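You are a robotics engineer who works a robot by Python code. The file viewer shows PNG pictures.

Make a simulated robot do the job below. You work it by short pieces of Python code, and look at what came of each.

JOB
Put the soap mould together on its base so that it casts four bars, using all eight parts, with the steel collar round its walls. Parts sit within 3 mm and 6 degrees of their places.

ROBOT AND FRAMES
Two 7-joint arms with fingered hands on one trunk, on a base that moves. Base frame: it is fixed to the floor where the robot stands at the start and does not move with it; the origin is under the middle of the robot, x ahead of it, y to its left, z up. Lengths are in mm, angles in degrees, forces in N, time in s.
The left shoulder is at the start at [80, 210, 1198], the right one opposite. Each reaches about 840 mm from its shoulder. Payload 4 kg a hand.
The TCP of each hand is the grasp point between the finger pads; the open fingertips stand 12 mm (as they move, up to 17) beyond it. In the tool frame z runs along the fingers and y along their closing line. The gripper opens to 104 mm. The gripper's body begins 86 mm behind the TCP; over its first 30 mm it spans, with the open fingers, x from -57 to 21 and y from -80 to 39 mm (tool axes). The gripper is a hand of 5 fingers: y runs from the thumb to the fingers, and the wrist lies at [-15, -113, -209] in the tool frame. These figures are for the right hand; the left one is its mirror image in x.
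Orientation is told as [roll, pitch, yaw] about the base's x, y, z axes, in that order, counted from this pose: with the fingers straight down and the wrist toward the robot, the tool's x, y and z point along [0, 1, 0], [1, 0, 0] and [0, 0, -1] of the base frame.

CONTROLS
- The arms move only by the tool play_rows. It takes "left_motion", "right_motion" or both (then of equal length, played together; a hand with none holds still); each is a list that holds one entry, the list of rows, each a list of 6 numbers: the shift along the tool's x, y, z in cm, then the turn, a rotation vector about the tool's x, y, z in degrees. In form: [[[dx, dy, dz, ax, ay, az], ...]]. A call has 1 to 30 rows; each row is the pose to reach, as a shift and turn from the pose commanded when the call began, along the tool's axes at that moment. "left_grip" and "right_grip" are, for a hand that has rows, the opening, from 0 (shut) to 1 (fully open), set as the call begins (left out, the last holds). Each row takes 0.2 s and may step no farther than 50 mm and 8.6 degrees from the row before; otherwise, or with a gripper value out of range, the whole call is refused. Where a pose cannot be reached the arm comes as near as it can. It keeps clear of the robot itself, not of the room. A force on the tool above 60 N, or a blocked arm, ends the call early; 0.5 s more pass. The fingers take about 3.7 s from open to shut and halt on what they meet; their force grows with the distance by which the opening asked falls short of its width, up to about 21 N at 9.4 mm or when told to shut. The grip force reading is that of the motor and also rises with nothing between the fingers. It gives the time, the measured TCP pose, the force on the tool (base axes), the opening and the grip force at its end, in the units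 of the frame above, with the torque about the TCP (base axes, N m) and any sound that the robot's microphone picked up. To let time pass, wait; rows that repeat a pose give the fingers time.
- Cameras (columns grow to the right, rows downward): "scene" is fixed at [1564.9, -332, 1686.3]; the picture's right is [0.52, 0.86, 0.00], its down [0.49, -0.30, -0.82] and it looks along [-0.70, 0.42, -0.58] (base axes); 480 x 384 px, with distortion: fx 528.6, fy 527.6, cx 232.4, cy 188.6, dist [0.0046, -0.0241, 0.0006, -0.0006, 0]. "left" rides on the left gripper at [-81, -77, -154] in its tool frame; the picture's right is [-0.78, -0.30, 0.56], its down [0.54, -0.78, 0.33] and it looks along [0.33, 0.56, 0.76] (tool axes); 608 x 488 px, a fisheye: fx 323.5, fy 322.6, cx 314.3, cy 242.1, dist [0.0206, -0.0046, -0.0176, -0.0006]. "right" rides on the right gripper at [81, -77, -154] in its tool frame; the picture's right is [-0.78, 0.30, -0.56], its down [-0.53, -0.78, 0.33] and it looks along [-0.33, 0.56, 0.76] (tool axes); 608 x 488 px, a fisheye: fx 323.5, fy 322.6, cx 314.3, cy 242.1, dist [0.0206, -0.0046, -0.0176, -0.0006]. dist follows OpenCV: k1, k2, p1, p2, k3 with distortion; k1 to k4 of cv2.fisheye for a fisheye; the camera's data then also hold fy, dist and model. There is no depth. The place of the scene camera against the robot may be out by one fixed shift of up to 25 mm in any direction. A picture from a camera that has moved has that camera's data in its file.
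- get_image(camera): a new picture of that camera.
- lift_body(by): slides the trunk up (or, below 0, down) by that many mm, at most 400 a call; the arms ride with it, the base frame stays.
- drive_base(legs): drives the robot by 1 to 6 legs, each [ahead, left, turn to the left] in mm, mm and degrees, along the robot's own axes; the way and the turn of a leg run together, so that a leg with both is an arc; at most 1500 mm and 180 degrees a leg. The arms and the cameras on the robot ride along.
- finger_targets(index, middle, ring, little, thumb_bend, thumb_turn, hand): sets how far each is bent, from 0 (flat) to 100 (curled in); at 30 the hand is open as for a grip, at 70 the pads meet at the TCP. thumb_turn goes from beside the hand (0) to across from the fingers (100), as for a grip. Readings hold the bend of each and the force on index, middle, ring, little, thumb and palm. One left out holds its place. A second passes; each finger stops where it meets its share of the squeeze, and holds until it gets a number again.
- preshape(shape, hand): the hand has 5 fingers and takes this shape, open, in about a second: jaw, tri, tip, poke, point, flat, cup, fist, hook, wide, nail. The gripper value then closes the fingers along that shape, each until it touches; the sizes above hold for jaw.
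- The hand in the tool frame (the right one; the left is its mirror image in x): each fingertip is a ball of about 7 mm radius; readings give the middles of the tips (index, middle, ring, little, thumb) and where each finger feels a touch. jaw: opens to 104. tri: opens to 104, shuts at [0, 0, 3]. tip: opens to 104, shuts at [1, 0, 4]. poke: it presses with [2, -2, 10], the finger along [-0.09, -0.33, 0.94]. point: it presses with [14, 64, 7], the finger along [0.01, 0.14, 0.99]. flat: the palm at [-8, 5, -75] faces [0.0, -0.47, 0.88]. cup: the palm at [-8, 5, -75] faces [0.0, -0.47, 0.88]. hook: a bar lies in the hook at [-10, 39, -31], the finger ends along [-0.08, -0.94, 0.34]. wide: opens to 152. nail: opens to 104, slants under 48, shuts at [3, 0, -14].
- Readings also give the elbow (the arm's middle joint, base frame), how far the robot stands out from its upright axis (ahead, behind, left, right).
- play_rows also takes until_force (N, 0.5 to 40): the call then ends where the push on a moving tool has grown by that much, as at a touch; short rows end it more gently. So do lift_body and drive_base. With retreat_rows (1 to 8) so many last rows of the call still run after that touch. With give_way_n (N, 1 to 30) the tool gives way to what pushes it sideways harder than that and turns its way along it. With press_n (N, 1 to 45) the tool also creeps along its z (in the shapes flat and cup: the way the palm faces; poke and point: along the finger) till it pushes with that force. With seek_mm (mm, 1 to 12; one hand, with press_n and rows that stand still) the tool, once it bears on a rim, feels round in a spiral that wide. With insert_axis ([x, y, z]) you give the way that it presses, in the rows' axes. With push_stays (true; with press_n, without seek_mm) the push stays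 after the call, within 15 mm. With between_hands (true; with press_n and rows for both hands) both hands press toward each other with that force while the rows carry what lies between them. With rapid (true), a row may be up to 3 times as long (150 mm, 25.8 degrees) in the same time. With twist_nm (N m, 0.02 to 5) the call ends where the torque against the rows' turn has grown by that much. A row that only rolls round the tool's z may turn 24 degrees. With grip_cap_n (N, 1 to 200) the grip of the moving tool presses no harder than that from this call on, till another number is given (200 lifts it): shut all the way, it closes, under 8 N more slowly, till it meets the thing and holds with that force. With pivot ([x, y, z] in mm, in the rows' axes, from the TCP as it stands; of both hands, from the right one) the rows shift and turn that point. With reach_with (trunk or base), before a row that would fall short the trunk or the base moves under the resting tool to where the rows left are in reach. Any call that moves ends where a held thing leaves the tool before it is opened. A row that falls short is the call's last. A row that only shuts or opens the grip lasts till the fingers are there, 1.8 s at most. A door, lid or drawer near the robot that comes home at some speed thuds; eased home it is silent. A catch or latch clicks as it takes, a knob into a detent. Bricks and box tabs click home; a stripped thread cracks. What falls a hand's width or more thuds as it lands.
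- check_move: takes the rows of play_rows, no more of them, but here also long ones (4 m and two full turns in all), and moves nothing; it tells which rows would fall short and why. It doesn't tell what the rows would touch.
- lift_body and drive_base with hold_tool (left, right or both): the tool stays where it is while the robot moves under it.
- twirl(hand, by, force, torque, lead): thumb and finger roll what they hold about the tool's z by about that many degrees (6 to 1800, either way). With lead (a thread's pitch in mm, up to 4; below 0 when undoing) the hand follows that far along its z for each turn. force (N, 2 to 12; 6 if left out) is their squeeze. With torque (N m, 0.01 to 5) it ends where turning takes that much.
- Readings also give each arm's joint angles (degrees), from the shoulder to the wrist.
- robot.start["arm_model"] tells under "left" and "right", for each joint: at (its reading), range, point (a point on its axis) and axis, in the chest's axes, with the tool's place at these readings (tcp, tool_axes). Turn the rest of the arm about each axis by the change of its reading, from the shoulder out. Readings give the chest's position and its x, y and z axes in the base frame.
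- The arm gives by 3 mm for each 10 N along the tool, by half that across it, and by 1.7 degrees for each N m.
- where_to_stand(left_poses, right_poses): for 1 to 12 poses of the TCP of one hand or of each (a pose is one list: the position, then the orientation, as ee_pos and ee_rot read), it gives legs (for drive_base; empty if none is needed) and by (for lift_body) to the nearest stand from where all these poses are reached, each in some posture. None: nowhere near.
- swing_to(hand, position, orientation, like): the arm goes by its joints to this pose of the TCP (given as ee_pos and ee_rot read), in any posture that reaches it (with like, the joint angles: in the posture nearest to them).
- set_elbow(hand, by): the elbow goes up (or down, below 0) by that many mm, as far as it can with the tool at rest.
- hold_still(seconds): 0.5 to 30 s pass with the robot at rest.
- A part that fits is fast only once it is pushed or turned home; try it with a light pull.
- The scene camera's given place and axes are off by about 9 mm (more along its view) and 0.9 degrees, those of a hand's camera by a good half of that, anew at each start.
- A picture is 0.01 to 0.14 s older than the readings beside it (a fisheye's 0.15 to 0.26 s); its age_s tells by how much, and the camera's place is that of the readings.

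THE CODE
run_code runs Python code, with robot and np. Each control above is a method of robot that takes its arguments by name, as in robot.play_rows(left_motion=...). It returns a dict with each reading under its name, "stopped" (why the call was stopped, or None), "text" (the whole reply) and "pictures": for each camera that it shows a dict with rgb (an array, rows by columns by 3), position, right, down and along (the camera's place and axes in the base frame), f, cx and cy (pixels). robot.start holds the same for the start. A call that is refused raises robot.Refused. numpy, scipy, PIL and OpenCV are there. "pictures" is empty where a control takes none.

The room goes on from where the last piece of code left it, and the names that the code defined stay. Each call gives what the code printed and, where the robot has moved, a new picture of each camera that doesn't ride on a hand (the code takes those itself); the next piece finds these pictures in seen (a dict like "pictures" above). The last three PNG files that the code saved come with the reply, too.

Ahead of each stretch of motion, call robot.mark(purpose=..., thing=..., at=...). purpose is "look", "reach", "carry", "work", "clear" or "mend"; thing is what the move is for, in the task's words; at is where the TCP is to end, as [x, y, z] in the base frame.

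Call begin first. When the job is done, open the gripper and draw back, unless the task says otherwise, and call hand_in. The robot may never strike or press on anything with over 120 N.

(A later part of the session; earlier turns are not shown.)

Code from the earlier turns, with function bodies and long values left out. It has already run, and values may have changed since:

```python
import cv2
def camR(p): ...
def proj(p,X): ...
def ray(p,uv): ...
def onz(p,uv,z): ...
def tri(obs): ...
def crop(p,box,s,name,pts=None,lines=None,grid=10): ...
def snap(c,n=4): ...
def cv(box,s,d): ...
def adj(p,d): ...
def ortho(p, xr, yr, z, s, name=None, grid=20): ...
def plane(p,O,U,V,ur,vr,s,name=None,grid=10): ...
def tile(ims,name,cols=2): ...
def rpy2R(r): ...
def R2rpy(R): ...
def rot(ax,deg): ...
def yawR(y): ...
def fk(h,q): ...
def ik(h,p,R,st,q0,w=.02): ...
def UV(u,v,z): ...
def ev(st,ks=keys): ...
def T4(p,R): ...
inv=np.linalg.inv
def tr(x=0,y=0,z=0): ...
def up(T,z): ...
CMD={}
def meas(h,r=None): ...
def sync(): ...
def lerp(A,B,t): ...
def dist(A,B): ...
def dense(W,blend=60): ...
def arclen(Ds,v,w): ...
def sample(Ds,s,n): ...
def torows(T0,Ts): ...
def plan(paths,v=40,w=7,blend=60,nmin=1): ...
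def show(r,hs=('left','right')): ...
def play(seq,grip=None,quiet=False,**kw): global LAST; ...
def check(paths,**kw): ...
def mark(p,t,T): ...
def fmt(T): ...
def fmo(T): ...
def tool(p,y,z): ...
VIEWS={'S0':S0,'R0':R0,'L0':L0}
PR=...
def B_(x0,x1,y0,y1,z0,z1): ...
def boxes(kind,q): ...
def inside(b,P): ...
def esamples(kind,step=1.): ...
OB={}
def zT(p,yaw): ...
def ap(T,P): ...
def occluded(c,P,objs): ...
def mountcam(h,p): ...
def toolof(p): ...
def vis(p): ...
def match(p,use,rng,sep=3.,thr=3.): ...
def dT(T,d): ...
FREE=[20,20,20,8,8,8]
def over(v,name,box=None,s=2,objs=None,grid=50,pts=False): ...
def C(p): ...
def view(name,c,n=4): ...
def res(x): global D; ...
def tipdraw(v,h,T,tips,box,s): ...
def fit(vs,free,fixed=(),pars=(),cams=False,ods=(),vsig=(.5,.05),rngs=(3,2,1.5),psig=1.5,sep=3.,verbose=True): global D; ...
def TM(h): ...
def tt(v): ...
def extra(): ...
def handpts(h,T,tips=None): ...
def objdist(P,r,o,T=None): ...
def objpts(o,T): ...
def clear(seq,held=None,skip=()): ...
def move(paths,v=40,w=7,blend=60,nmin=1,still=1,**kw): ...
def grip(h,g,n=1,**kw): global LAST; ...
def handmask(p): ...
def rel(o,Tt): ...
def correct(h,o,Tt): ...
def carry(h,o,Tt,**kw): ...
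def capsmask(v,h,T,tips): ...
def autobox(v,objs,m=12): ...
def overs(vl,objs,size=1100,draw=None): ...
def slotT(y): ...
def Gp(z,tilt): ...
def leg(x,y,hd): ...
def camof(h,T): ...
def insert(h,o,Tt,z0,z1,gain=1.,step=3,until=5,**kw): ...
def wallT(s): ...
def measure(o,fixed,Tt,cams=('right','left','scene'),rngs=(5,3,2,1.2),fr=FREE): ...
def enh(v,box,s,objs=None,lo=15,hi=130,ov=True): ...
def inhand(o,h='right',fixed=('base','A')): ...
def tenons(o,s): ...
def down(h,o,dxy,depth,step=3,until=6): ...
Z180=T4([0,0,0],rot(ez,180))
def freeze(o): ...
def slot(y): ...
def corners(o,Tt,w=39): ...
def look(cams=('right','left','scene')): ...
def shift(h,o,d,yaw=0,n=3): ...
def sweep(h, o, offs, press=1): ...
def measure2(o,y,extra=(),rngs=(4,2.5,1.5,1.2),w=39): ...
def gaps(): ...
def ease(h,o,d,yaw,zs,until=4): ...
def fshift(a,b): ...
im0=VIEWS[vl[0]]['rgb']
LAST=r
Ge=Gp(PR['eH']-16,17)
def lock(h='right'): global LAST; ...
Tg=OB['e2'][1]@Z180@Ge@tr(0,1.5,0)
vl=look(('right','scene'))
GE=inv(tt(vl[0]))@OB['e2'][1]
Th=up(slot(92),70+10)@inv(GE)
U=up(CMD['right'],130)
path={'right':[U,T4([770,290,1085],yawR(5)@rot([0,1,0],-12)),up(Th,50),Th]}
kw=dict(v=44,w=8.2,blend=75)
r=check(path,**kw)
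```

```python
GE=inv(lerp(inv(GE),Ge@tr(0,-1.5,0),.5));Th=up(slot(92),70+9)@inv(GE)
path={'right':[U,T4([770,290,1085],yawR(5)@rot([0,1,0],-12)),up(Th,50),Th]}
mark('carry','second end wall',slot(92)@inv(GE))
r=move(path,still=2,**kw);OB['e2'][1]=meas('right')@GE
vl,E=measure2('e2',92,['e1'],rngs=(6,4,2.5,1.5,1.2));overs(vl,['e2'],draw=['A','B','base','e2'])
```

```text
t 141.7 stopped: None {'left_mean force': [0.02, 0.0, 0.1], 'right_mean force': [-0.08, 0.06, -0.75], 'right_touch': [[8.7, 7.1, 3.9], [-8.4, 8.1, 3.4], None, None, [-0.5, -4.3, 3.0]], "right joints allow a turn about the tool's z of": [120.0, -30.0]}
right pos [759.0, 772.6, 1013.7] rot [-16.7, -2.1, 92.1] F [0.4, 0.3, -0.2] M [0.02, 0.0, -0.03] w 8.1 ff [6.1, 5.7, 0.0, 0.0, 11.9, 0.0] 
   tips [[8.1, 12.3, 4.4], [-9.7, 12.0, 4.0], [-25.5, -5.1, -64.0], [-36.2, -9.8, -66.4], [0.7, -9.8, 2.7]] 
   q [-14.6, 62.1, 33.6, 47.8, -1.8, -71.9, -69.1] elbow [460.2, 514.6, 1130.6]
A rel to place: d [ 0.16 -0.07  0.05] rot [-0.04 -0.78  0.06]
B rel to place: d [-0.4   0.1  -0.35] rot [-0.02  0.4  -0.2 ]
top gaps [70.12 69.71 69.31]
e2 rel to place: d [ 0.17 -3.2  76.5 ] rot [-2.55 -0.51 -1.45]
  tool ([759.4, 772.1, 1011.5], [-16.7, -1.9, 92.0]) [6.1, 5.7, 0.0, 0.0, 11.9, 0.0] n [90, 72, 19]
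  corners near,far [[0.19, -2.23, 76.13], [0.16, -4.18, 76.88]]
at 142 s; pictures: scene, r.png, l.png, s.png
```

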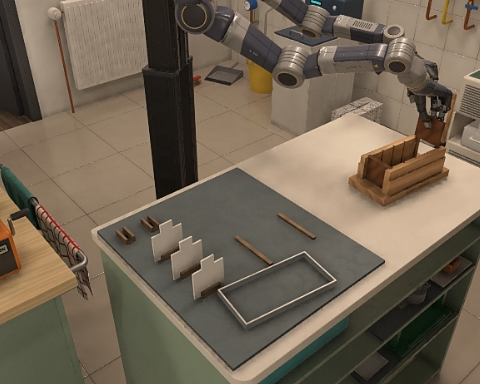

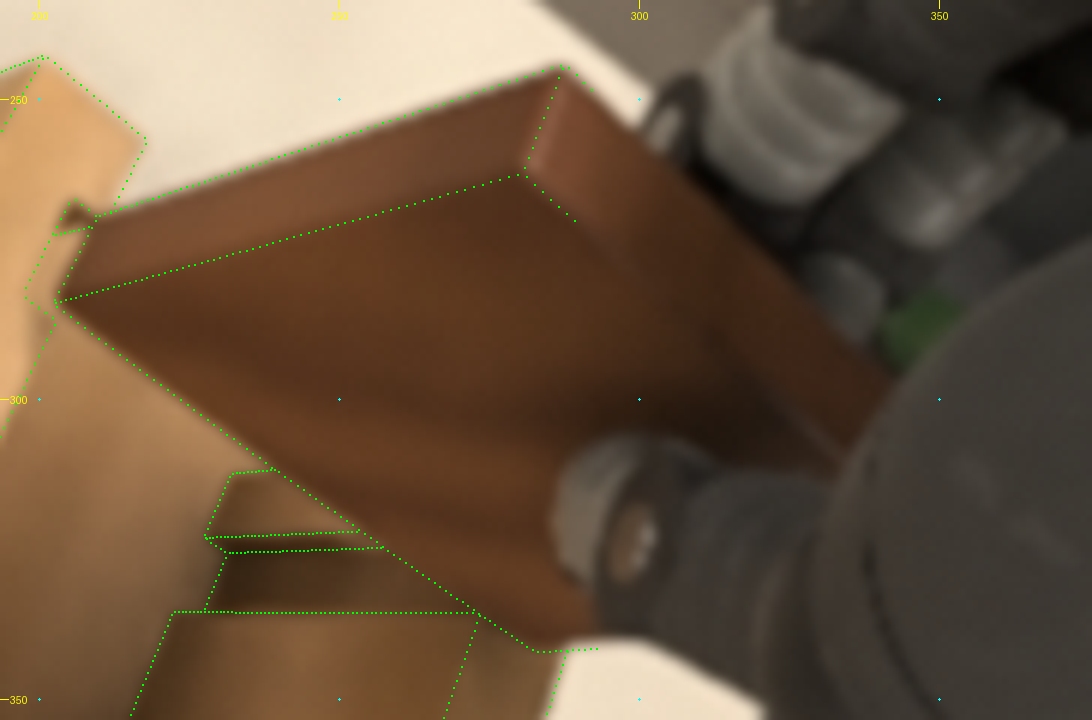

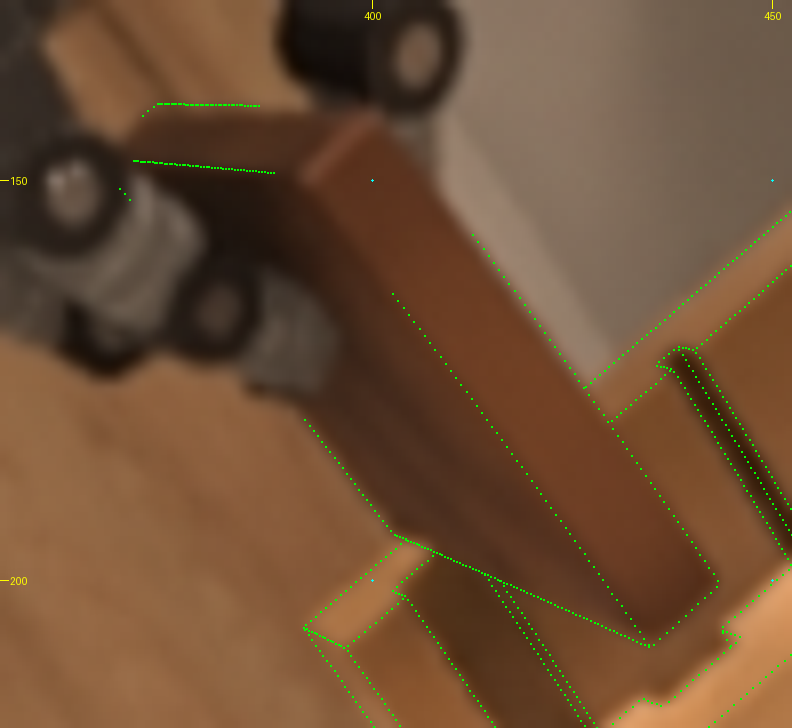

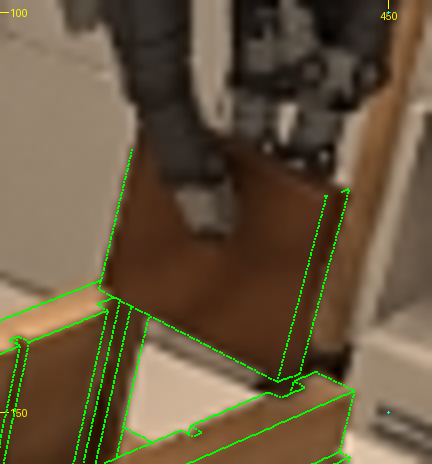

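```python
fit(vl,{'e2':FREE},fixed=['base','A','B'],rngs=(1.5,1.2),pars=['eH','eW','eT'],psig=.7);E=corners('e2',slot(92))
r=carry('right','e2',dT(up(slot(92),72.5),np.array([0,0,0,-.7,-.7,0])),v=4,w=1.5,still=2,quiet=True)
vl,E=measure2('e2',92,['e1'])
def enter(o,y,extra,tol=.9,w=39):
    global vl,E
    m=E.mean(0);yaw=-np.degrees((E[1,1]-E[0,1])/78)
    if np.abs(E[:,:2]).max()>tol:
        shift('right',o,[-m[0]*.85,-m[1]*.85,min(0,71.3-E[:,2].min())],yaw=yaw*(abs(yaw)>.3));vl,E=measure2(o,y,extra);m=E.mean(0);yaw=-np.degrees((E[1,1]-E[0,1])/78)
    if np.abs(E[:,:2]).max()<=tol:
        z=E[:,2].min()-70;r=ease('right',o,-m[:2]*(np.abs(m[:2])>.15),yaw*(abs(yaw)>.3),[0,z*.7,z+1,z+3,z+6,z+9,z+9]);vl,E=measure2(o,y,extra)
enter('e2',92,['e1']);overs(vl[:2],['e2'],draw=['A','B','base','e2'])
```

```text
n {'R50': 877, 'L50': 681, 'S50': 259} med 0.18
e2 ([758.2, 771.5, 959.5], [-0.32, 2.86, 91.35]) sd [0.34 0.16 0.32 0.21 0.2  0.22]
eH=68.97(0.34), eW=77.90(0.59), eT=10.79(0.17)
R50 [ 0.21  0.78 -0.44 -0.03  0.06 -0.02]
L50 [ 0.38 -0.18  0.95 -0.03  0.03  0.06]
  corners near,far [[-0.34, -2.58, 76.32], [-0.36, -4.04, 76.75]]
A rel to place: d [ 0.3  -0.1   0.04] rot [-0.05 -0.76  0.06]
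B rel to place: d [-0.17  0.05 -0.34] rot [-0.04  0.18 -0.19]
top gaps [70.34 69.93 69.52]
e2 rel to place: d [ 0.55 -0.92 71.98] rot [-0.95 -0.99  0.16]
  tool ([759.4, 772.4, 1007.7], [-17.5, -4.0, 93.4]) [6.1, 5.8, 0.0, 0.1, 11.9, 0.0] n [107, 71, 9]
  corners near,far [[0.56, -1.04, 71.31], [0.55, -0.81, 72.66]]
F [-0.1, -0.22, -0.53] None
A rel to place: d [ 0.43 -0.22  0.04] rot [-0.06 -0.75  0.05]
B rel to place: d [-0.07  0.   -0.31] rot [-0.06  0.11 -0.23]
top gaps [70.5  70.05 69.6 ]
e2 rel to place: d [-0.21 -0.46 72.76] rot [-1.01 -1.    0.22]
  tool ([758.7, 772.8, 1008.4], [-17.5, -3.9, 93.3]) [6.0, 5.8, 0.0, 0.1, 12.0, 0.0] n [109, 70, 15]
  corners near,far [[-0.21, -0.62, 72.08], [-0.22, -0.31, 73.45]]
t 145.3 stopped: None {'right_touch': [[8.4, 7.3, 3.9], [-8.9, 8.7, 2.7], None, None, [0.1, -3.9, 2.8]], "right joints allow a turn about the tool's z of": [130.0, -30.0]}
right pos [759.6, 773.4, 999.3] rot [-17.5, -4.0, 93.5] F [0.4, 0.1, -0.9] M [-0.01, -0.02, 0.02] w 8.1 ff [6.1, 5.7, 0.0, 0.1, 11.8, 0.1] 
   tips [[8.1, 12.3, 4.4], [-9.7, 12.0, 4.0], [-25.5, -5.1, -64.0], [-36.2, -9.8, -66.4], [0.7, -9.8, 2.7]] 
   q [-14.6, 59.9, 34.5, 48.3, 1.4, -69.6, -72.5] elbow [458.5, 509.2, 1119.3]
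A rel to place: d [ 0.37 -0.23  0.  ] rot [-0.08 -0.91  0.1 ]
B rel to place: d [ 0.02 -0.02 -0.31] rot [-0.08  0.04 -0.22]
top gaps [70.3  69.79 69.27]
e2 rel to place: d [ 1.    0.21 62.8 ] rot [-0.95 -0.91  0.11]
  tool ([759.8, 773.5, 998.6], [-17.5, -3.9, 93.3]) [6.1, 5.7, 0.0, 0.1, 11.8, 0.1] n [96, 56, 8]
  corners near,far [[1.0, 0.13, 62.18], [0.99, 0.29, 63.42]]
at 145 s; pictures: scene, r.png, l.png
```

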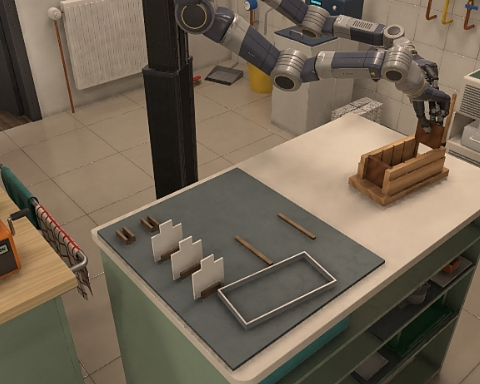

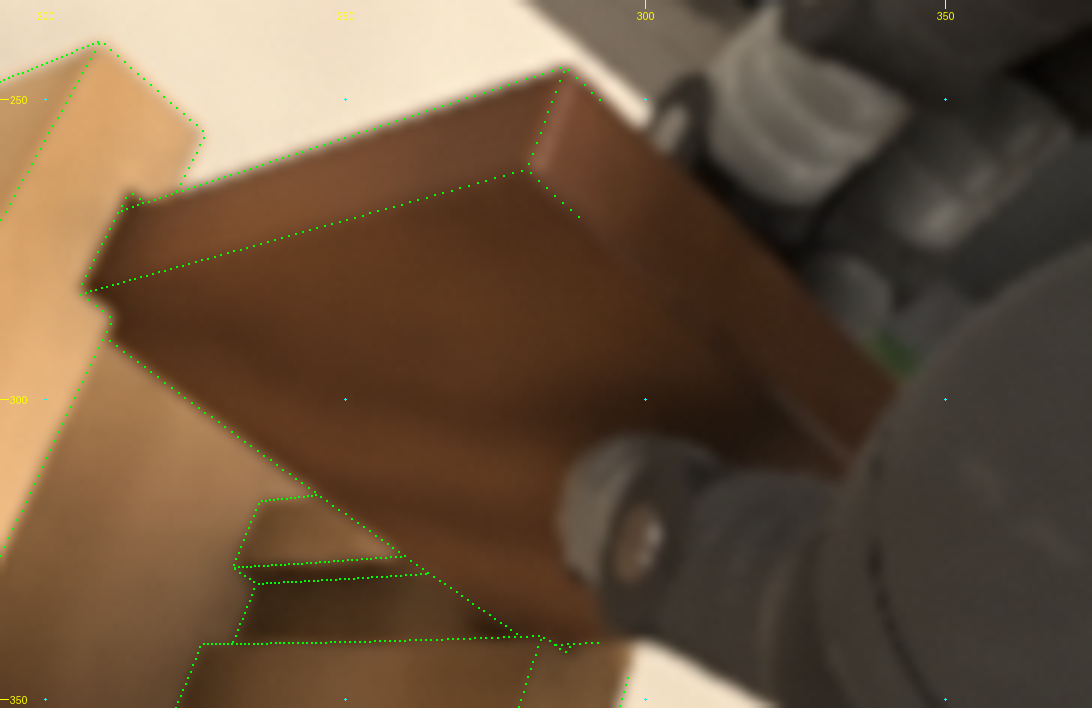

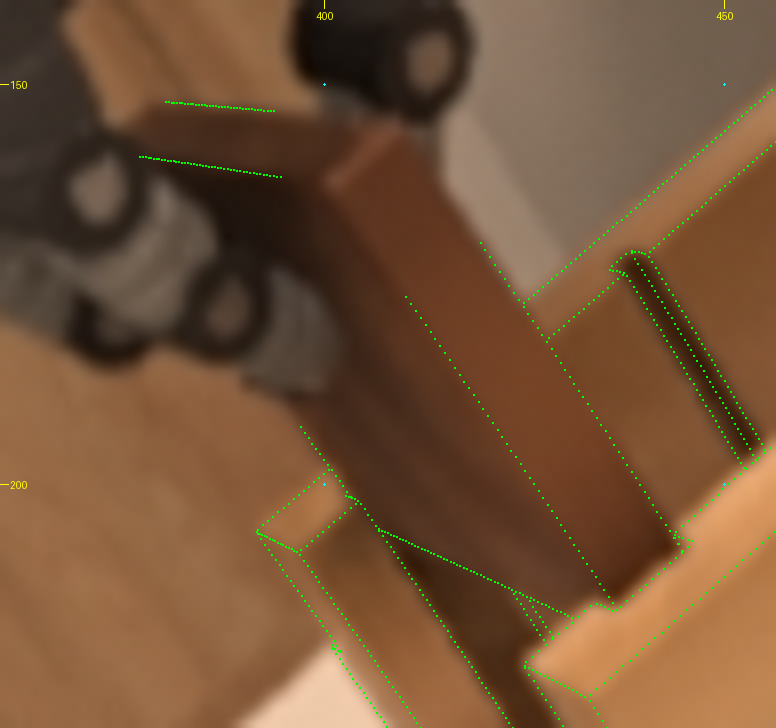

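```python
PR.update(eT=11.5,eW=78.5,eH=68.8)
def home(o,y,extra,dx=0):
    global vl,E
    Tp=dT(slot(y),np.array([dx,0,0,0,0,0]));z0=tt(vl[0])[2,3]-OB[o][1][2,3]
    r=carry('right',o,[up(Tp,50),up(Tp,-2)],v=5,w=1.5,blend=3,still=1,until_force=5)
    OB[o][1]=up(Tp,max(0,meas('right')[2,3]-Tp[2,3]-z0));vl,E=measure2(o,y,extra);return r
r=home('e2',92,['e1'],.4);overs(vl[:2],['A','B','base','e1','e2'])
```

```text
t 148.7 stopped: None {'right_touch': [[8.5, 7.8, 4.5], [-9.3, 7.7, 3.5], None, None, [0.4, -4.6, 2.8]], "right joints allow a turn about the tool's z of": [120.0, -30.0]}
right pos [759.7, 772.4, 937.9] rot [-16.6, -5.2, 93.4] F [0.2, 0.5, 4.2] M [0.02, -0.01, -0.01] w 8.1 ff [6.6, 6.7, 0.1, 0.1, 12.7, 0.0] 
   tips [[8.1, 12.3, 4.4], [-9.3, 12.8, 3.5], [-25.5, -5.1, -64.0], [-36.2, -9.8, -66.4], [0.0, -8.8, 2.9]] 
   q [-13.1, 56.0, 35.7, 42.2, 5.6, -61.3, -76.9] elbow [453.1, 493.1, 1102.2]
A rel to place: d [ 0.34 -0.05 -0.04] rot [-0.06 -0.8   0.04]
B rel to place: d [ 0.15  0.1  -0.25] rot [-0.09 -0.12 -0.19]
top gaps [70.32 69.96 69.6 ]
e2 rel to place: d [-0.46 -1.15  1.9 ] rot [-0.41  0.53  0.21]
  tool ([759.4, 772.1, 935.2], [-16.8, -5.2, 93.2]) [6.6, 6.7, 0.1, 0.1, 12.7, 0.0] n [2, 8, 0]
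  corners near,far [[-0.45, -1.29, 2.26], [-0.46, -1.01, 1.54]]
at 149 s; pictures: scene, r.png, l.png
```

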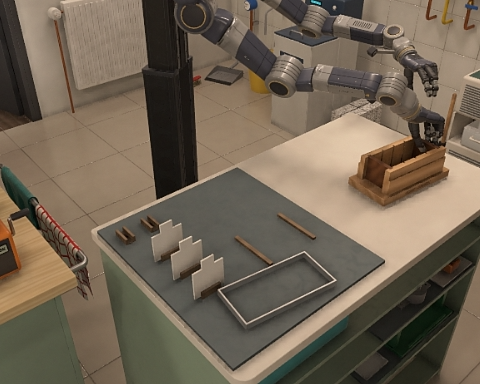

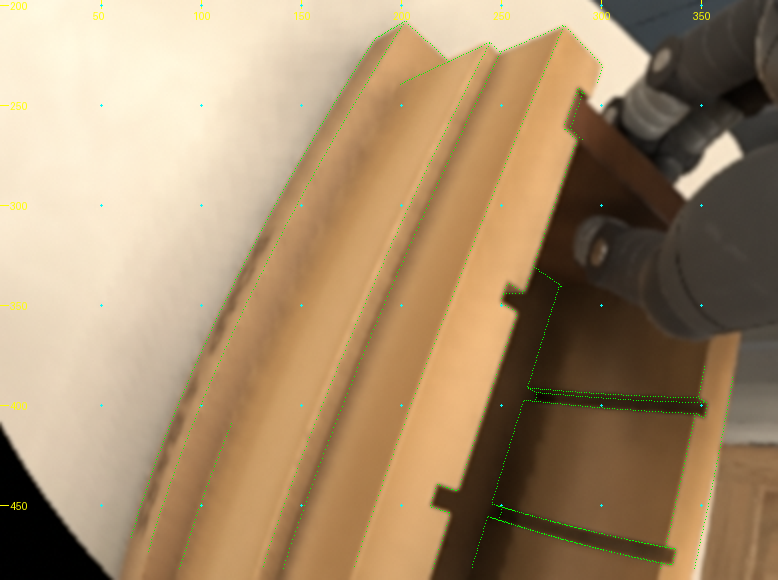

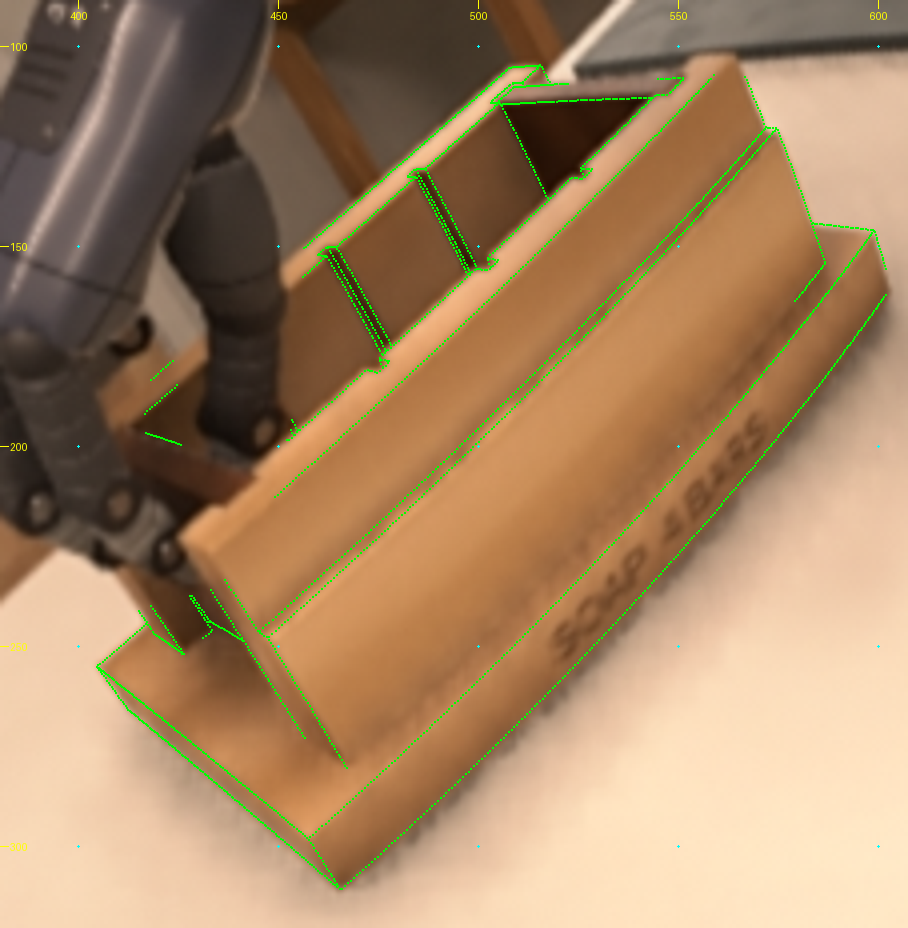

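```python
Gd=Gp(PR['dH']+8,17)
def upright(o):
    T=OB[o][1];p=ap(T,np.array([0,0,PR['dH']+5]));return zT([p[0],p[1],T[2,3]],fmo(T)[1][2])
def fetch(prev,o,nm,openv=.3):
    global vl
    mark('clear',prev,up(CMD['right'],70));r=grip('right',openv)
    if max(r['right_finger forces'])>1.5: return
    CMD['right']=meas('right');Tg=upright(o)@Gd
    U=CMD['right'].copy();U[2,3]=1040
    path={'right':[U,T4([800,330,1050],yawR(45)@rot([0,1,0],-17)),up(Tg,95),up(Tg,42)]};kw=dict(v=45,w=8,blend=60)
    clear(plan(path,**kw));r=check(path,**kw)
    if 'every row' in r['text']:
        mark('reach',nm,Tg);r=move(path,still=2,**kw)
        rest=[x for x in('d1','d2','d3') if x>=o]
        vl=look(('right','scene'));fit(vl,{},fixed=rest+['col'],rngs=(6,4,2),verbose=False);fit(vl,{o:[.5,.5,.3,.1,.7,.5]},fixed=rest[1:]+['col'],rngs=(2,1.2));over(vl[0],'r.png');print(fmt(tt(vl[0])),fmt(CMD['right']))
OB['e2'][1]=slot(92)
fetch('second end wall','d1','first divider',.26)
```

```text
t 150.2 stopped: None {'left_mean force': [-0.14, 0.09, -0.3], 'right_mean force': [-0.03, 0.29, 1.55], "right joints allow a turn about the tool's z of": [120.0, -30.0]}
right pos [759.6, 772.4, 934.0] rot [-16.5, -5.1, 93.5] F [-0.1, -0.2, -0.2] M [0.0, -0.02, 0.0] w 26.0 ff [0.0, 0.0, 0.1, 0.0, 0.1, 0.0] 
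   tips [[7.7, 19.9, 4.1], [-9.6, 20.7, 4.2], [-23.8, -8.0, -56.7], [-35.7, -7.5, -62.6], [-0.4, -21.1, 3.2]] 
   q [-12.9, 56.0, 35.7, 41.7, 5.6, -61.0, -77.0] elbow [458.3, 496.1, 1103.4]
clear 23 {'right-A': (16.8, 0), 'right-B': (21.1, 0), 'right-e2': (4.9, 0), 'right-d1': (21.7, 22)}
23 rows: every row is in reach
right fingertips at the last pose, as now bent (base frame): [[732.0, 9.0, 983.0], [736.0, -7.0, 988.0], [707.0, -8.0, 1051.0], [708.0, -18.0, 1059.0], [693.0, -5.0, 987.0]]
t 156.1 stopped: None {'left_mean force': [0.1, 0.12, 0.02], 'right_mean force': [-0.15, 0.02, 0.13], "right joints allow a turn about the tool's z of": [220.0, -110.0]}
right pos [714.5, -0.3, 989.8] rot [-16.8, 0.2, 8.6] F [-0.2, -0.2, 0.0] M [-0.01, 0.01, -0.01] w 26.3 ff [0.0, 0.0, 0.1, 0.0, 0.1, 0.0] 
   tips [[7.7, 19.9, 4.1], [-9.6, 20.7, 4.2], [-24.9, -6.9, -56.2], [-35.7, -7.5, -62.6], [-0.2, -21.8, 3.4]] 
   q [45.6, 45.9, 59.3, 90.8, -7.4, -90.2, -81.1] elbow [525.8, 294.9, 1066.9]
n {'R55': 542, 'S55': 164} med 0.15
d1 ([719.4, -0.3, 872.5], [0.14, -1.76, 8.77]) sd [0.27 0.25 0.27 0.09 0.16 0.16]
R55 [-0.96  1.65 -0.94 -0.04  0.01 -0.03]
([712.3, 0.3, 989.2], [-16.9, 0.4, 8.5]) ([717.1, -0.9, 990.8], [-17.0, 0.0, 8.9])
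at 156 s; pictures: scene, r.png
```

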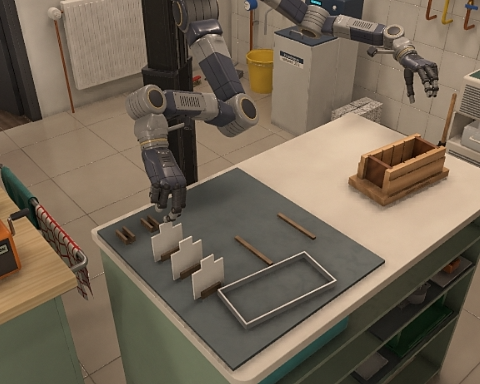

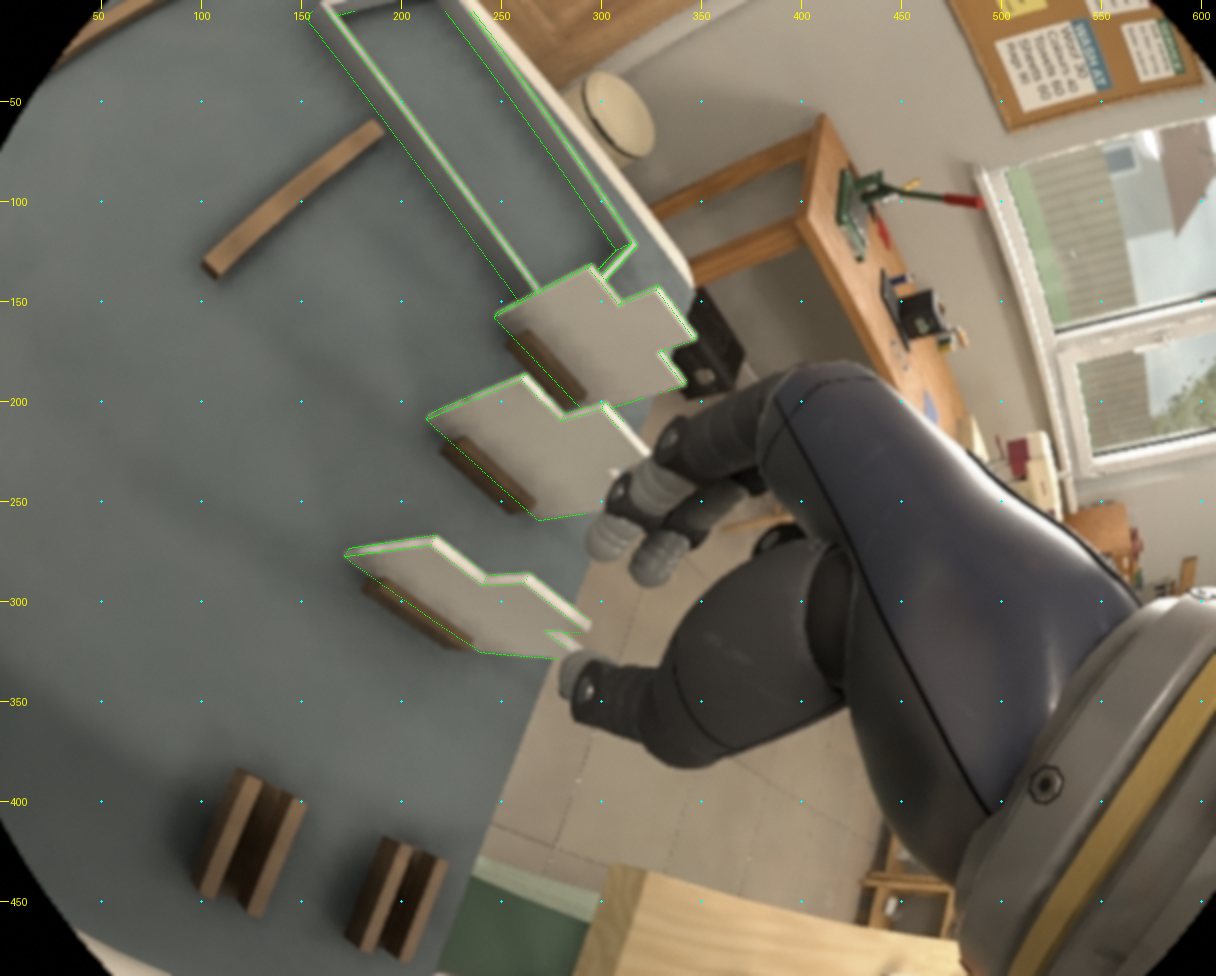

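```python
def take(o,y,nm,extra):
    global vl,E,GE
    freeze(o);rest=[x for x in('d1','d2','d3') if x>o]+['col']
    CMD['right']=lerp(tt(vl[0]),meas('right'),.3);Tg=upright(o)@Gd@tr(0,.5,0)
    r=move({'right':[up(Tg,28),Tg]},v=14,still=0,quiet=True)
    if r['stopped'] or max(r['right_finger forces'])>2: show(r,['right']);return
    r=grip('right',0,2)
    if r['right_finger forces'][4]<6: return
    lock()
    vl=look(('right','scene'));fit(vl,{},fixed=rest,rngs=(6,4,2),verbose=False);fit(vl,{o:[1,1,.5,1,3,3]},fixed=rest,rngs=(4,2,1.2))
    GE=inv(tt(vl[0]))@OB[o][1];print(fmt(inv(GE)));over(vl[0],'t.png',(150,200,400,400),4)
    Th=up(slot(y),70+9)@inv(GE);U=up(CMD['right'],125)
    path={'right':[U,T4([790,330,1095],yawR(45)@rot([0,1,0],-17)),up(Th,50),Th]};kw=dict(v=42,w=8,blend=70)
    clear(plan(path,**kw),('right',o,GE));r=check(path,**kw)
    if 'every row' in r['text']:
        mark('carry',nm,slot(y)@inv(GE));r=move(path,still=2,**kw);OB[o][1]=meas('right')@GE
        vl,E=measure2(o,y,extra,rngs=(6,4,2.5,1.5,1.2));overs(vl[:2],[o],draw=['A','B','base',o])
take('d1',-43,'first divider',['e1','e2'])
```

```text
t 159.5 stopped: None {'left_mean force': [0.01, -0.03, 0.04], 'right_mean force': [0.27, -0.01, 0.24], 'right_touch': [[7.6, 1.5, 3.5], [-9.3, 0.9, 3.9], None, None, [0.3, -3.3, 2.0]], "right joints allow a turn about the tool's z of": [220.0, -130.0]}
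right pos [718.0, -1.6, 949.2] rot [-17.1, -0.1, 8.8] F [0.2, 0.0, -0.4] M [-0.02, -0.01, -0.01] w 1.8 ff [6.0, 6.7, 0.0, 0.0, 12.5, 0.0] 
   tips [[7.4, 6.0, 3.3], [-8.6, 5.5, 3.6], [-25.4, -7.0, -62.1], [-35.8, -7.6, -66.6], [0.1, -8.4, 2.4]] 
   q [44.3, 42.3, 62.3, 87.2, -4.3, -83.4, -82.7] elbow [514.7, 301.1, 1057.5]
lock [6.1, 6.7, 0.0, 0.0, 12.3, 0.0] [70.0, 70.0, 100.0, 100.0, 69.0, 100.0]
n {'R56': 494, 'S56': 162} med 0.18
d1 ([717.9, 1.0, 872.1], [1.5, -0.33, 9.02]) sd [0.36 0.42 0.43 0.29 0.22 0.3 ]
R56 [-0.27  0.39  0.34  0.    0.03 -0.02]
([-0.1, 0.0, 75.9], [-18.6, 0.3, -0.4])
clear 21 {'right-d2': (30.4, 0), 'held-table': (17.5, 0), 'held-A': (9.0, 20), 'held-B': (9.2, 20)}
21 rows: every row is in reach
right fingertips at the last pose, as now bent (base frame): [[757.0, 645.0, 1033.0], [773.0, 646.0, 1037.0], [767.0, 633.0, 1106.0], [776.0, 631.0, 1113.0], [764.0, 631.0, 1036.0]]
t 166.1 stopped: None {'left_mean force': [0.0, 0.26, 0.07], 'right_mean force': [0.28, 0.09, -0.34], 'right_touch': [[8.4, 1.5, 2.8], [-7.5, 1.3, 3.4], None, None, [0.0, -2.9, 2.8]], "right joints allow a turn about the tool's z of": [190.0, -80.0]}
right pos [763.2, 638.8, 1039.3] rot [-18.8, 0.5, 92.1] F [0.2, 0.3, 0.9] M [-0.01, 0.01, 0.02] w 1.0 ff [6.4, 6.2, 0.0, 0.0, 12.5, 0.1] 
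   tips [[7.4, 6.0, 3.3], [-8.6, 5.5, 3.6], [-24.3, -6.8, -63.5], [-36.2, -9.3, -67.0], [0.1, -8.4, 2.4]] 
   q [-10.3, 52.6, 34.7, 74.4, 2.3, -92.2, -77.6] elbow [456.7, 479.1, 1087.7]
A rel to place: d [ 0.4  -0.13 -0.03] rot [-0.05 -0.55  0.05]
B rel to place: d [ 0.22  0.07 -0.24] rot [-0.09 -0.   -0.08]
top gaps [70.31 70.1  69.9 ]
d1 rel to place: d [-6.000e-02 -3.180e+00  7.701e+01] rot [-2.7  -0.95 -3.9 ]
  tool ([762.7, 639.4, 1037.3], [-18.8, 0.6, 92.1]) [6.4, 6.2, 0.0, 0.0, 12.5, 0.1] n [121, 86, 12]
  corners near,far [[0.05, -0.54, 76.3], [-0.16, -5.81, 77.73]]
at 166 s; pictures: scene, t.png, r.png, l.png
```

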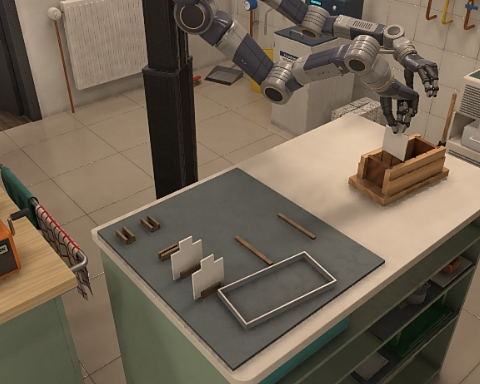

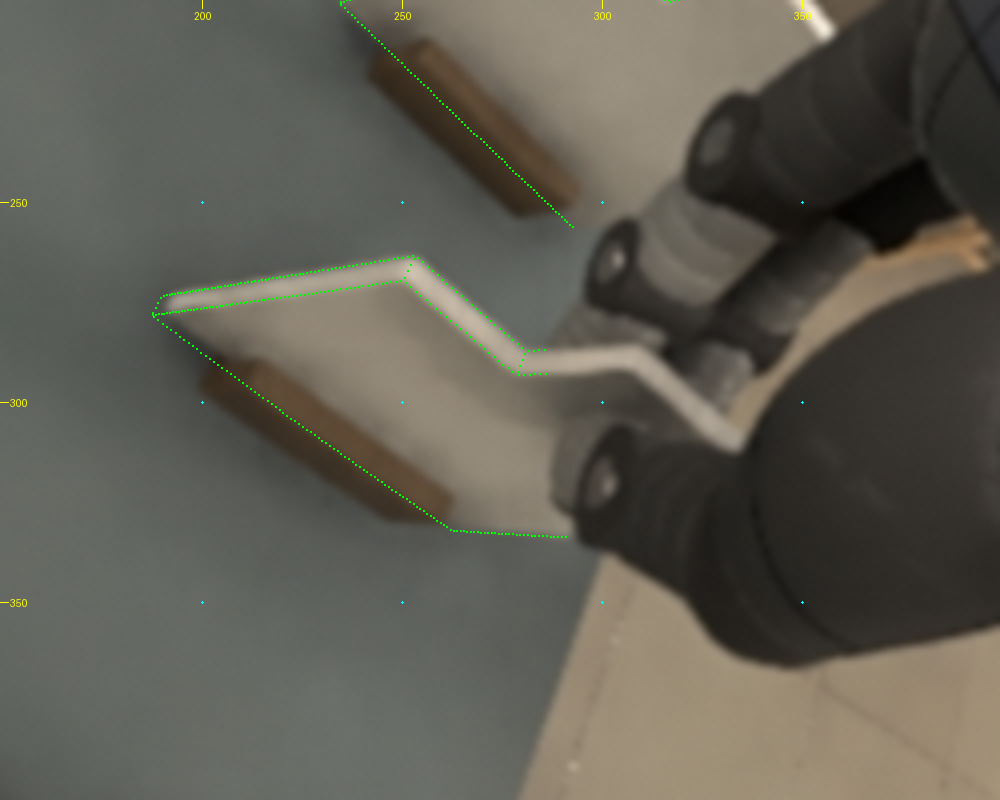

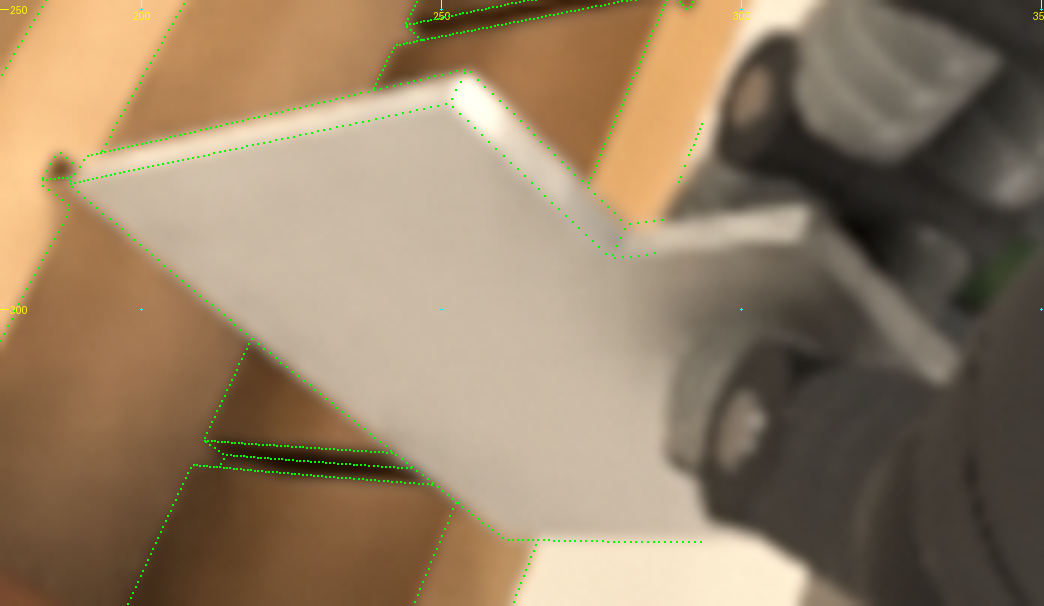

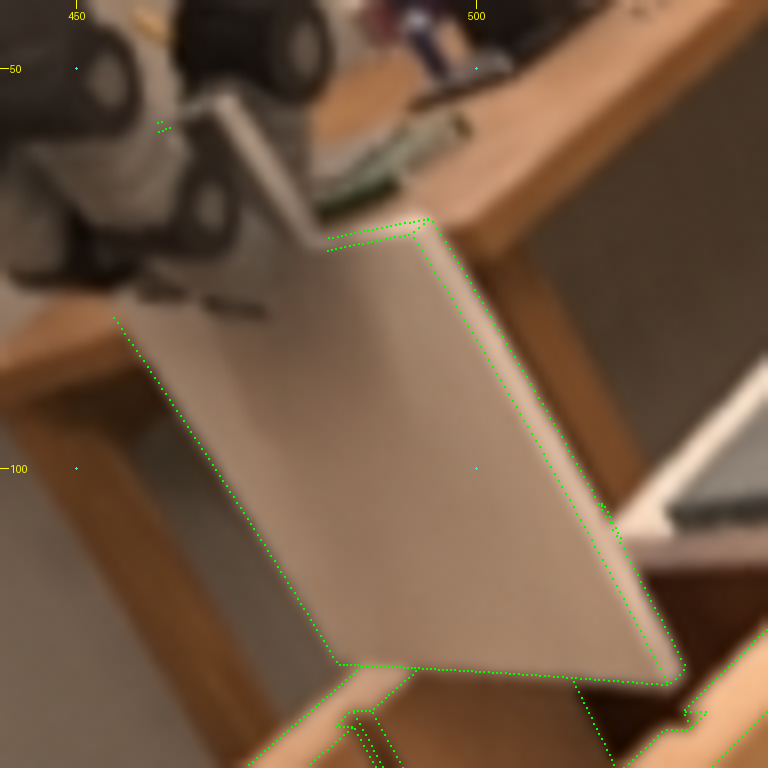

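```python
fit(vl,{'d1':FREE},fixed=['base','A','B','e1','e2'],rngs=(1.5,1.2),pars=['dH','dW','dT','gw','gp'],psig=.7);E=corners('d1',slot(-43))
def enter(o,y,extra,tol=.7):
    global vl,E
    for i in range(3):
        m=E.mean(0);yaw=-np.degrees((E[1,1]-E[0,1])/78)
        if np.abs(E[:,1]).max()<=tol and abs(m[0])<=tol+.3:
            z=E[:,2].min()-70;r=ease('right',o,-m[:2]*(np.abs(m[:2])>.15)*[.6,.8],yaw*(abs(yaw)>.3),[0,z*.7,z+1,z+3,z+6,z+9,z+9],until=3);vl,E=measure2(o,y,extra);return E[:,2].max()<67
        if i<2: shift('right',o,[-m[0]*.8,-m[1]*.85,min(0,71.3-E[:,2].min())],yaw=yaw*(abs(yaw)>.3));vl,E=measure2(o,y,extra)
r=carry('right','d1',dT(up(slot(-43),72.5),np.array([0,0,0,-.7,-1,0])),v=4,w=1.7,still=2,quiet=True)
vl,E=measure2('d1',-43,['e1','e2'])
ok=enter('d1',-43,['e1','e2']);print(ok);overs(vl[:2],['d1'],draw=['A','B','base','d1'])
```

```text
n {'R57': 1018, 'L57': 765, 'S57': 261} med 0.17
d1 ([764.5, 636.9, 959.7], [-1.16, 2.51, 88.54]) sd [0.26 0.15 0.3  0.2  0.27 0.14]
dH=68.84(0.42), dW=78.50(0.31), dT=3.92(0.15), gw=4.24(0.36), gp=43.02(0.20)
R57 [-1.08 -0.37 -0.43 -0.01 -0.03 -0.02]
L57 [ 1.46 -1.28  0.66  0.01  0.06 -0.04]
  corners near,far [[-0.14, -0.54, 75.97], [-0.35, -5.66, 77.55]]
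A rel to place: d [ 0.4  -0.13 -0.  ] rot [-0.05 -0.51  0.09]
B rel to place: d [ 0.09  0.06 -0.24] rot [-0.09  0.15 -0.07]
top gaps [70.37 70.12 69.86]
d1 rel to place: d [ 0.19 -1.32 72.76] rot [-1.01 -0.88 -0.22]
  tool ([763.5, 639.3, 1033.1], [-18.7, -0.9, 95.8]) [6.4, 6.0, 0.1, 0.0, 12.5, 0.0] n [118, 87, 12]
  corners near,far [[0.19, -1.17, 72.15], [0.18, -1.46, 73.36]]
F [-0.37, 0.0, -0.66] None
A rel to place: d [ 0.4  -0.1   0.01] rot [-0.05 -0.55  0.06]
B rel to place: d [-0.01  0.07 -0.24] rot [-0.09  0.17 -0.06]
top gaps [70.31 70.12 69.93]
d1 rel to place: d [ 0.2   0.12 71.72] rot [-1.05 -0.96 -0.24]
  tool ([763.4, 640.8, 1032.0], [-18.6, -0.9, 95.8]) [6.4, 6.1, 0.0, 0.1, 12.5, 0.0] n [115, 83, 13]
  corners near,far [[0.2, 0.28, 71.07], [0.19, -0.04, 72.38]]
t 170.0 stopped: None {'right_touch': [[7.9, 1.5, 3.4], [-8.4, 0.7, 3.8], None, None, [0.5, -2.8, 2.0]], "right joints allow a turn about the tool's z of": [200.0, -90.0]}
right pos [762.2, 641.0, 1022.7] rot [-18.6, -1.2, 95.9] F [0.6, -0.7, -0.5] M [-0.02, -0.02, -0.01] w 1.0 ff [6.4, 6.1, 0.1, 0.0, 12.5, 0.1] 
   tips [[7.4, 6.0, 3.3], [-8.6, 5.5, 3.6], [-24.3, -6.8, -63.5], [-36.2, -9.3, -67.0], [0.1, -8.4, 2.4]] 
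   q [-9.1, 51.4, 35.6, 72.6, 6.2, -91.5, -81.9] elbow [458.5, 473.2, 1083.4]
A rel to place: d [ 0.33 -0.09  0.04] rot [-0.05 -0.49  0.07]
B rel to place: d [ 0.03  0.02 -0.25] rot [-0.09  0.15 -0.06]
top gaps [70.33 70.12 69.9 ]
d1 rel to place: d [3.000e-02 1.000e-01 6.171e+01] rot [-1.08 -0.77 -0.33]
  tool ([763.3, 640.9, 1021.9], [-18.6, -0.9, 95.8]) [6.4, 6.1, 0.1, 0.0, 12.5, 0.1] n [114, 66, 8]
  corners near,far [[0.03, 0.32, 61.19], [0.02, -0.12, 62.24]]
True
at 170 s; pictures: scene, r.png, l.png
```

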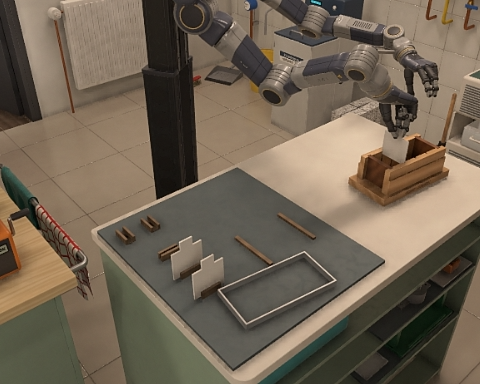

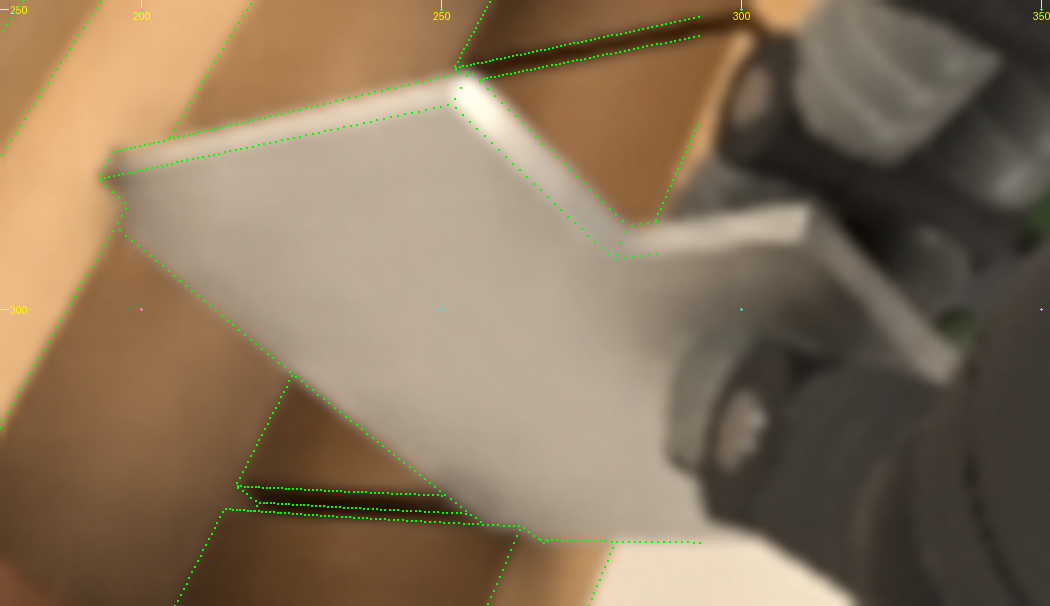

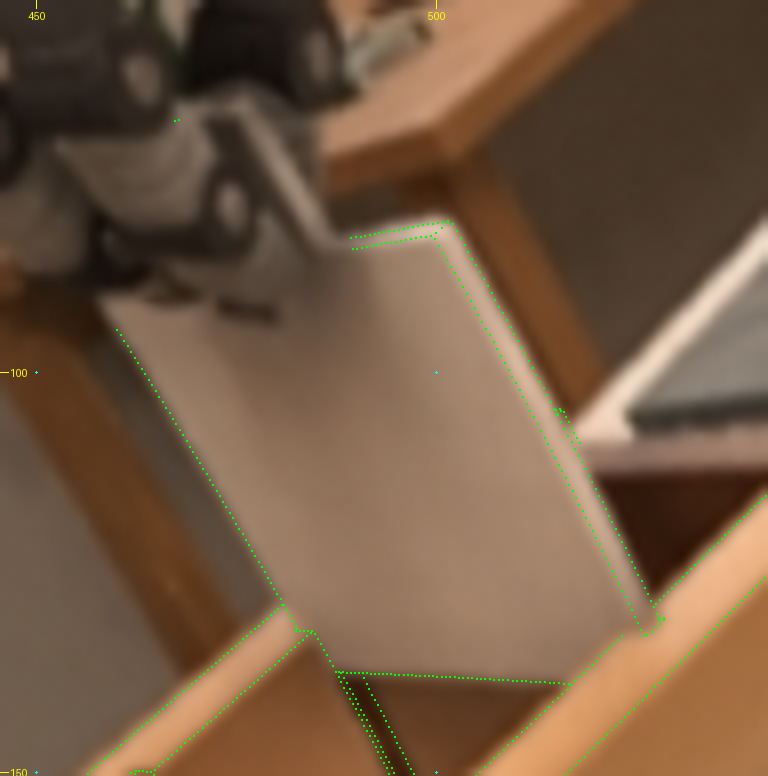

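```python
PR['gw']=4.7
r=home('d1',-43,['e1','e2']);overs(vl[1:2],['A','B','base','e1','e2','d1'])
if E[:,2].mean()<2.5:
    OB['d1'][1]=slot(-43);fetch('first divider','d2','second divider',.22)
```

```text
t 173.4 stopped: None {'right_touch': [[8.1, 2.1, 2.5], [-8.6, 1.5, 3.7], None, None, [0.0, -2.1, 2.6]], "right joints allow a turn about the tool's z of": [200.0, -80.0]}
right pos [764.8, 640.7, 961.4] rot [-18.1, -2.6, 96.1] F [0.6, 0.2, 3.4] M [0.01, 0.0, -0.02] w 0.9 ff [6.9, 6.7, 0.0, 0.1, 12.9, 0.0] 
   tips [[7.4, 6.0, 3.3], [-8.6, 5.5, 3.6], [-24.3, -6.8, -63.5], [-36.2, -9.3, -67.0], [-0.3, -6.7, 2.2]] 
   q [-9.2, 46.1, 38.8, 68.2, 9.9, -83.7, -86.7] elbow [447.4, 462.8, 1065.9]
A rel to place: d [ 0.26  0.12 -0.01] rot [-0.05 -0.59  0.02]
B rel to place: d [ 0.14  0.18 -0.19] rot [-0.1  -0.08  0.  ]
top gaps [70.13 70.1  70.07]
d1 rel to place: d [-0.21  0.55  0.43] rot [ 1.27  0.37 -1.23]
  tool ([765.0, 639.4, 960.0], [-18.2, -2.5, 96.1]) [6.9, 6.7, 0.0, 0.1, 12.9, 0.0] n [34, 0, 0]
  corners near,far [[-0.19, 1.38, 0.69], [-0.22, -0.29, 0.17]]
t 174.9 stopped: None {'left_mean force': [-0.01, 0.07, 0.06], 'right_mean force': [0.13, 0.51, 1.44], "right joints allow a turn about the tool's z of": [200.0, -80.0]}
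right pos [765.8, 639.4, 959.4] rot [-18.0, -2.6, 96.0] F [-0.6, 0.3, -0.2] M [0.01, 0.0, 0.0] w 23.4 ff [0.1, 0.0, 0.0, 0.0, 0.1, 0.1] 
   tips [[9.5, 18.1, 4.1], [-8.0, 19.5, 4.6], [-25.1, -7.0, -55.6], [-37.5, -7.1, -61.4], [-0.2, -18.9, 3.2]] 
   q [-9.2, 45.8, 38.9, 68.3, 9.9, -83.6, -86.8] elbow [442.9, 458.5, 1065.7]
clear 19 {'right-A': (25.6, 0), 'right-B': (24.3, 0), 'right-d1': (8.1, 0), 'right-e1': (22.4, 0), 'right-d2': (19.5, 18)}
19 rows: every row is in reach
right fingertips at the last pose, as now bent (base frame): [[810.0, 21.0, 984.0], [813.0, 5.0, 989.0], [788.0, 2.0, 1051.0], [788.0, -8.0, 1060.0], [775.0, 7.0, 987.0]]
t 180.1 stopped: None {'left_mean force': [0.08, -0.08, -0.12], 'right_mean force': [-0.04, -0.26, -0.3], "right joints allow a turn about the tool's z of": [170.0, -90.0]}
right pos [792.2, 10.8, 990.0] rot [-17.0, 0.1, 9.3] F [-0.2, 0.1, -0.2] M [-0.01, -0.01, -0.01] w 23.8 ff [0.0, 0.0, 0.0, 0.0, 0.0, 0.0] 
   tips [[9.5, 18.1, 4.1], [-8.0, 19.5, 4.6], [-25.1, -7.0, -55.6], [-37.5, -7.1, -61.4], [-0.2, -18.9, 3.2]] 
   q [45.1, 52.1, 54.8, 77.0, -12.5, -80.6, -74.4] elbow [551.3, 291.1, 1095.0]
n {'R62': 691, 'S62': 155} med 0.09
d2 ([793.2, 10.9, 872.2], [0.33, -1.78, 8.85]) sd [0.23 0.25 0.27 0.09 0.15 0.15]
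R62 [-0.23 -0.14  0.9  -0.04  0.01 -0.01]
([791.8, 10.6, 989.8], [-17.0, 0.2, 9.0]) ([791.5, 10.4, 990.3], [-17.0, 0.0, 8.9])
at 180 s; pictures: scene, l.png, r.png
```

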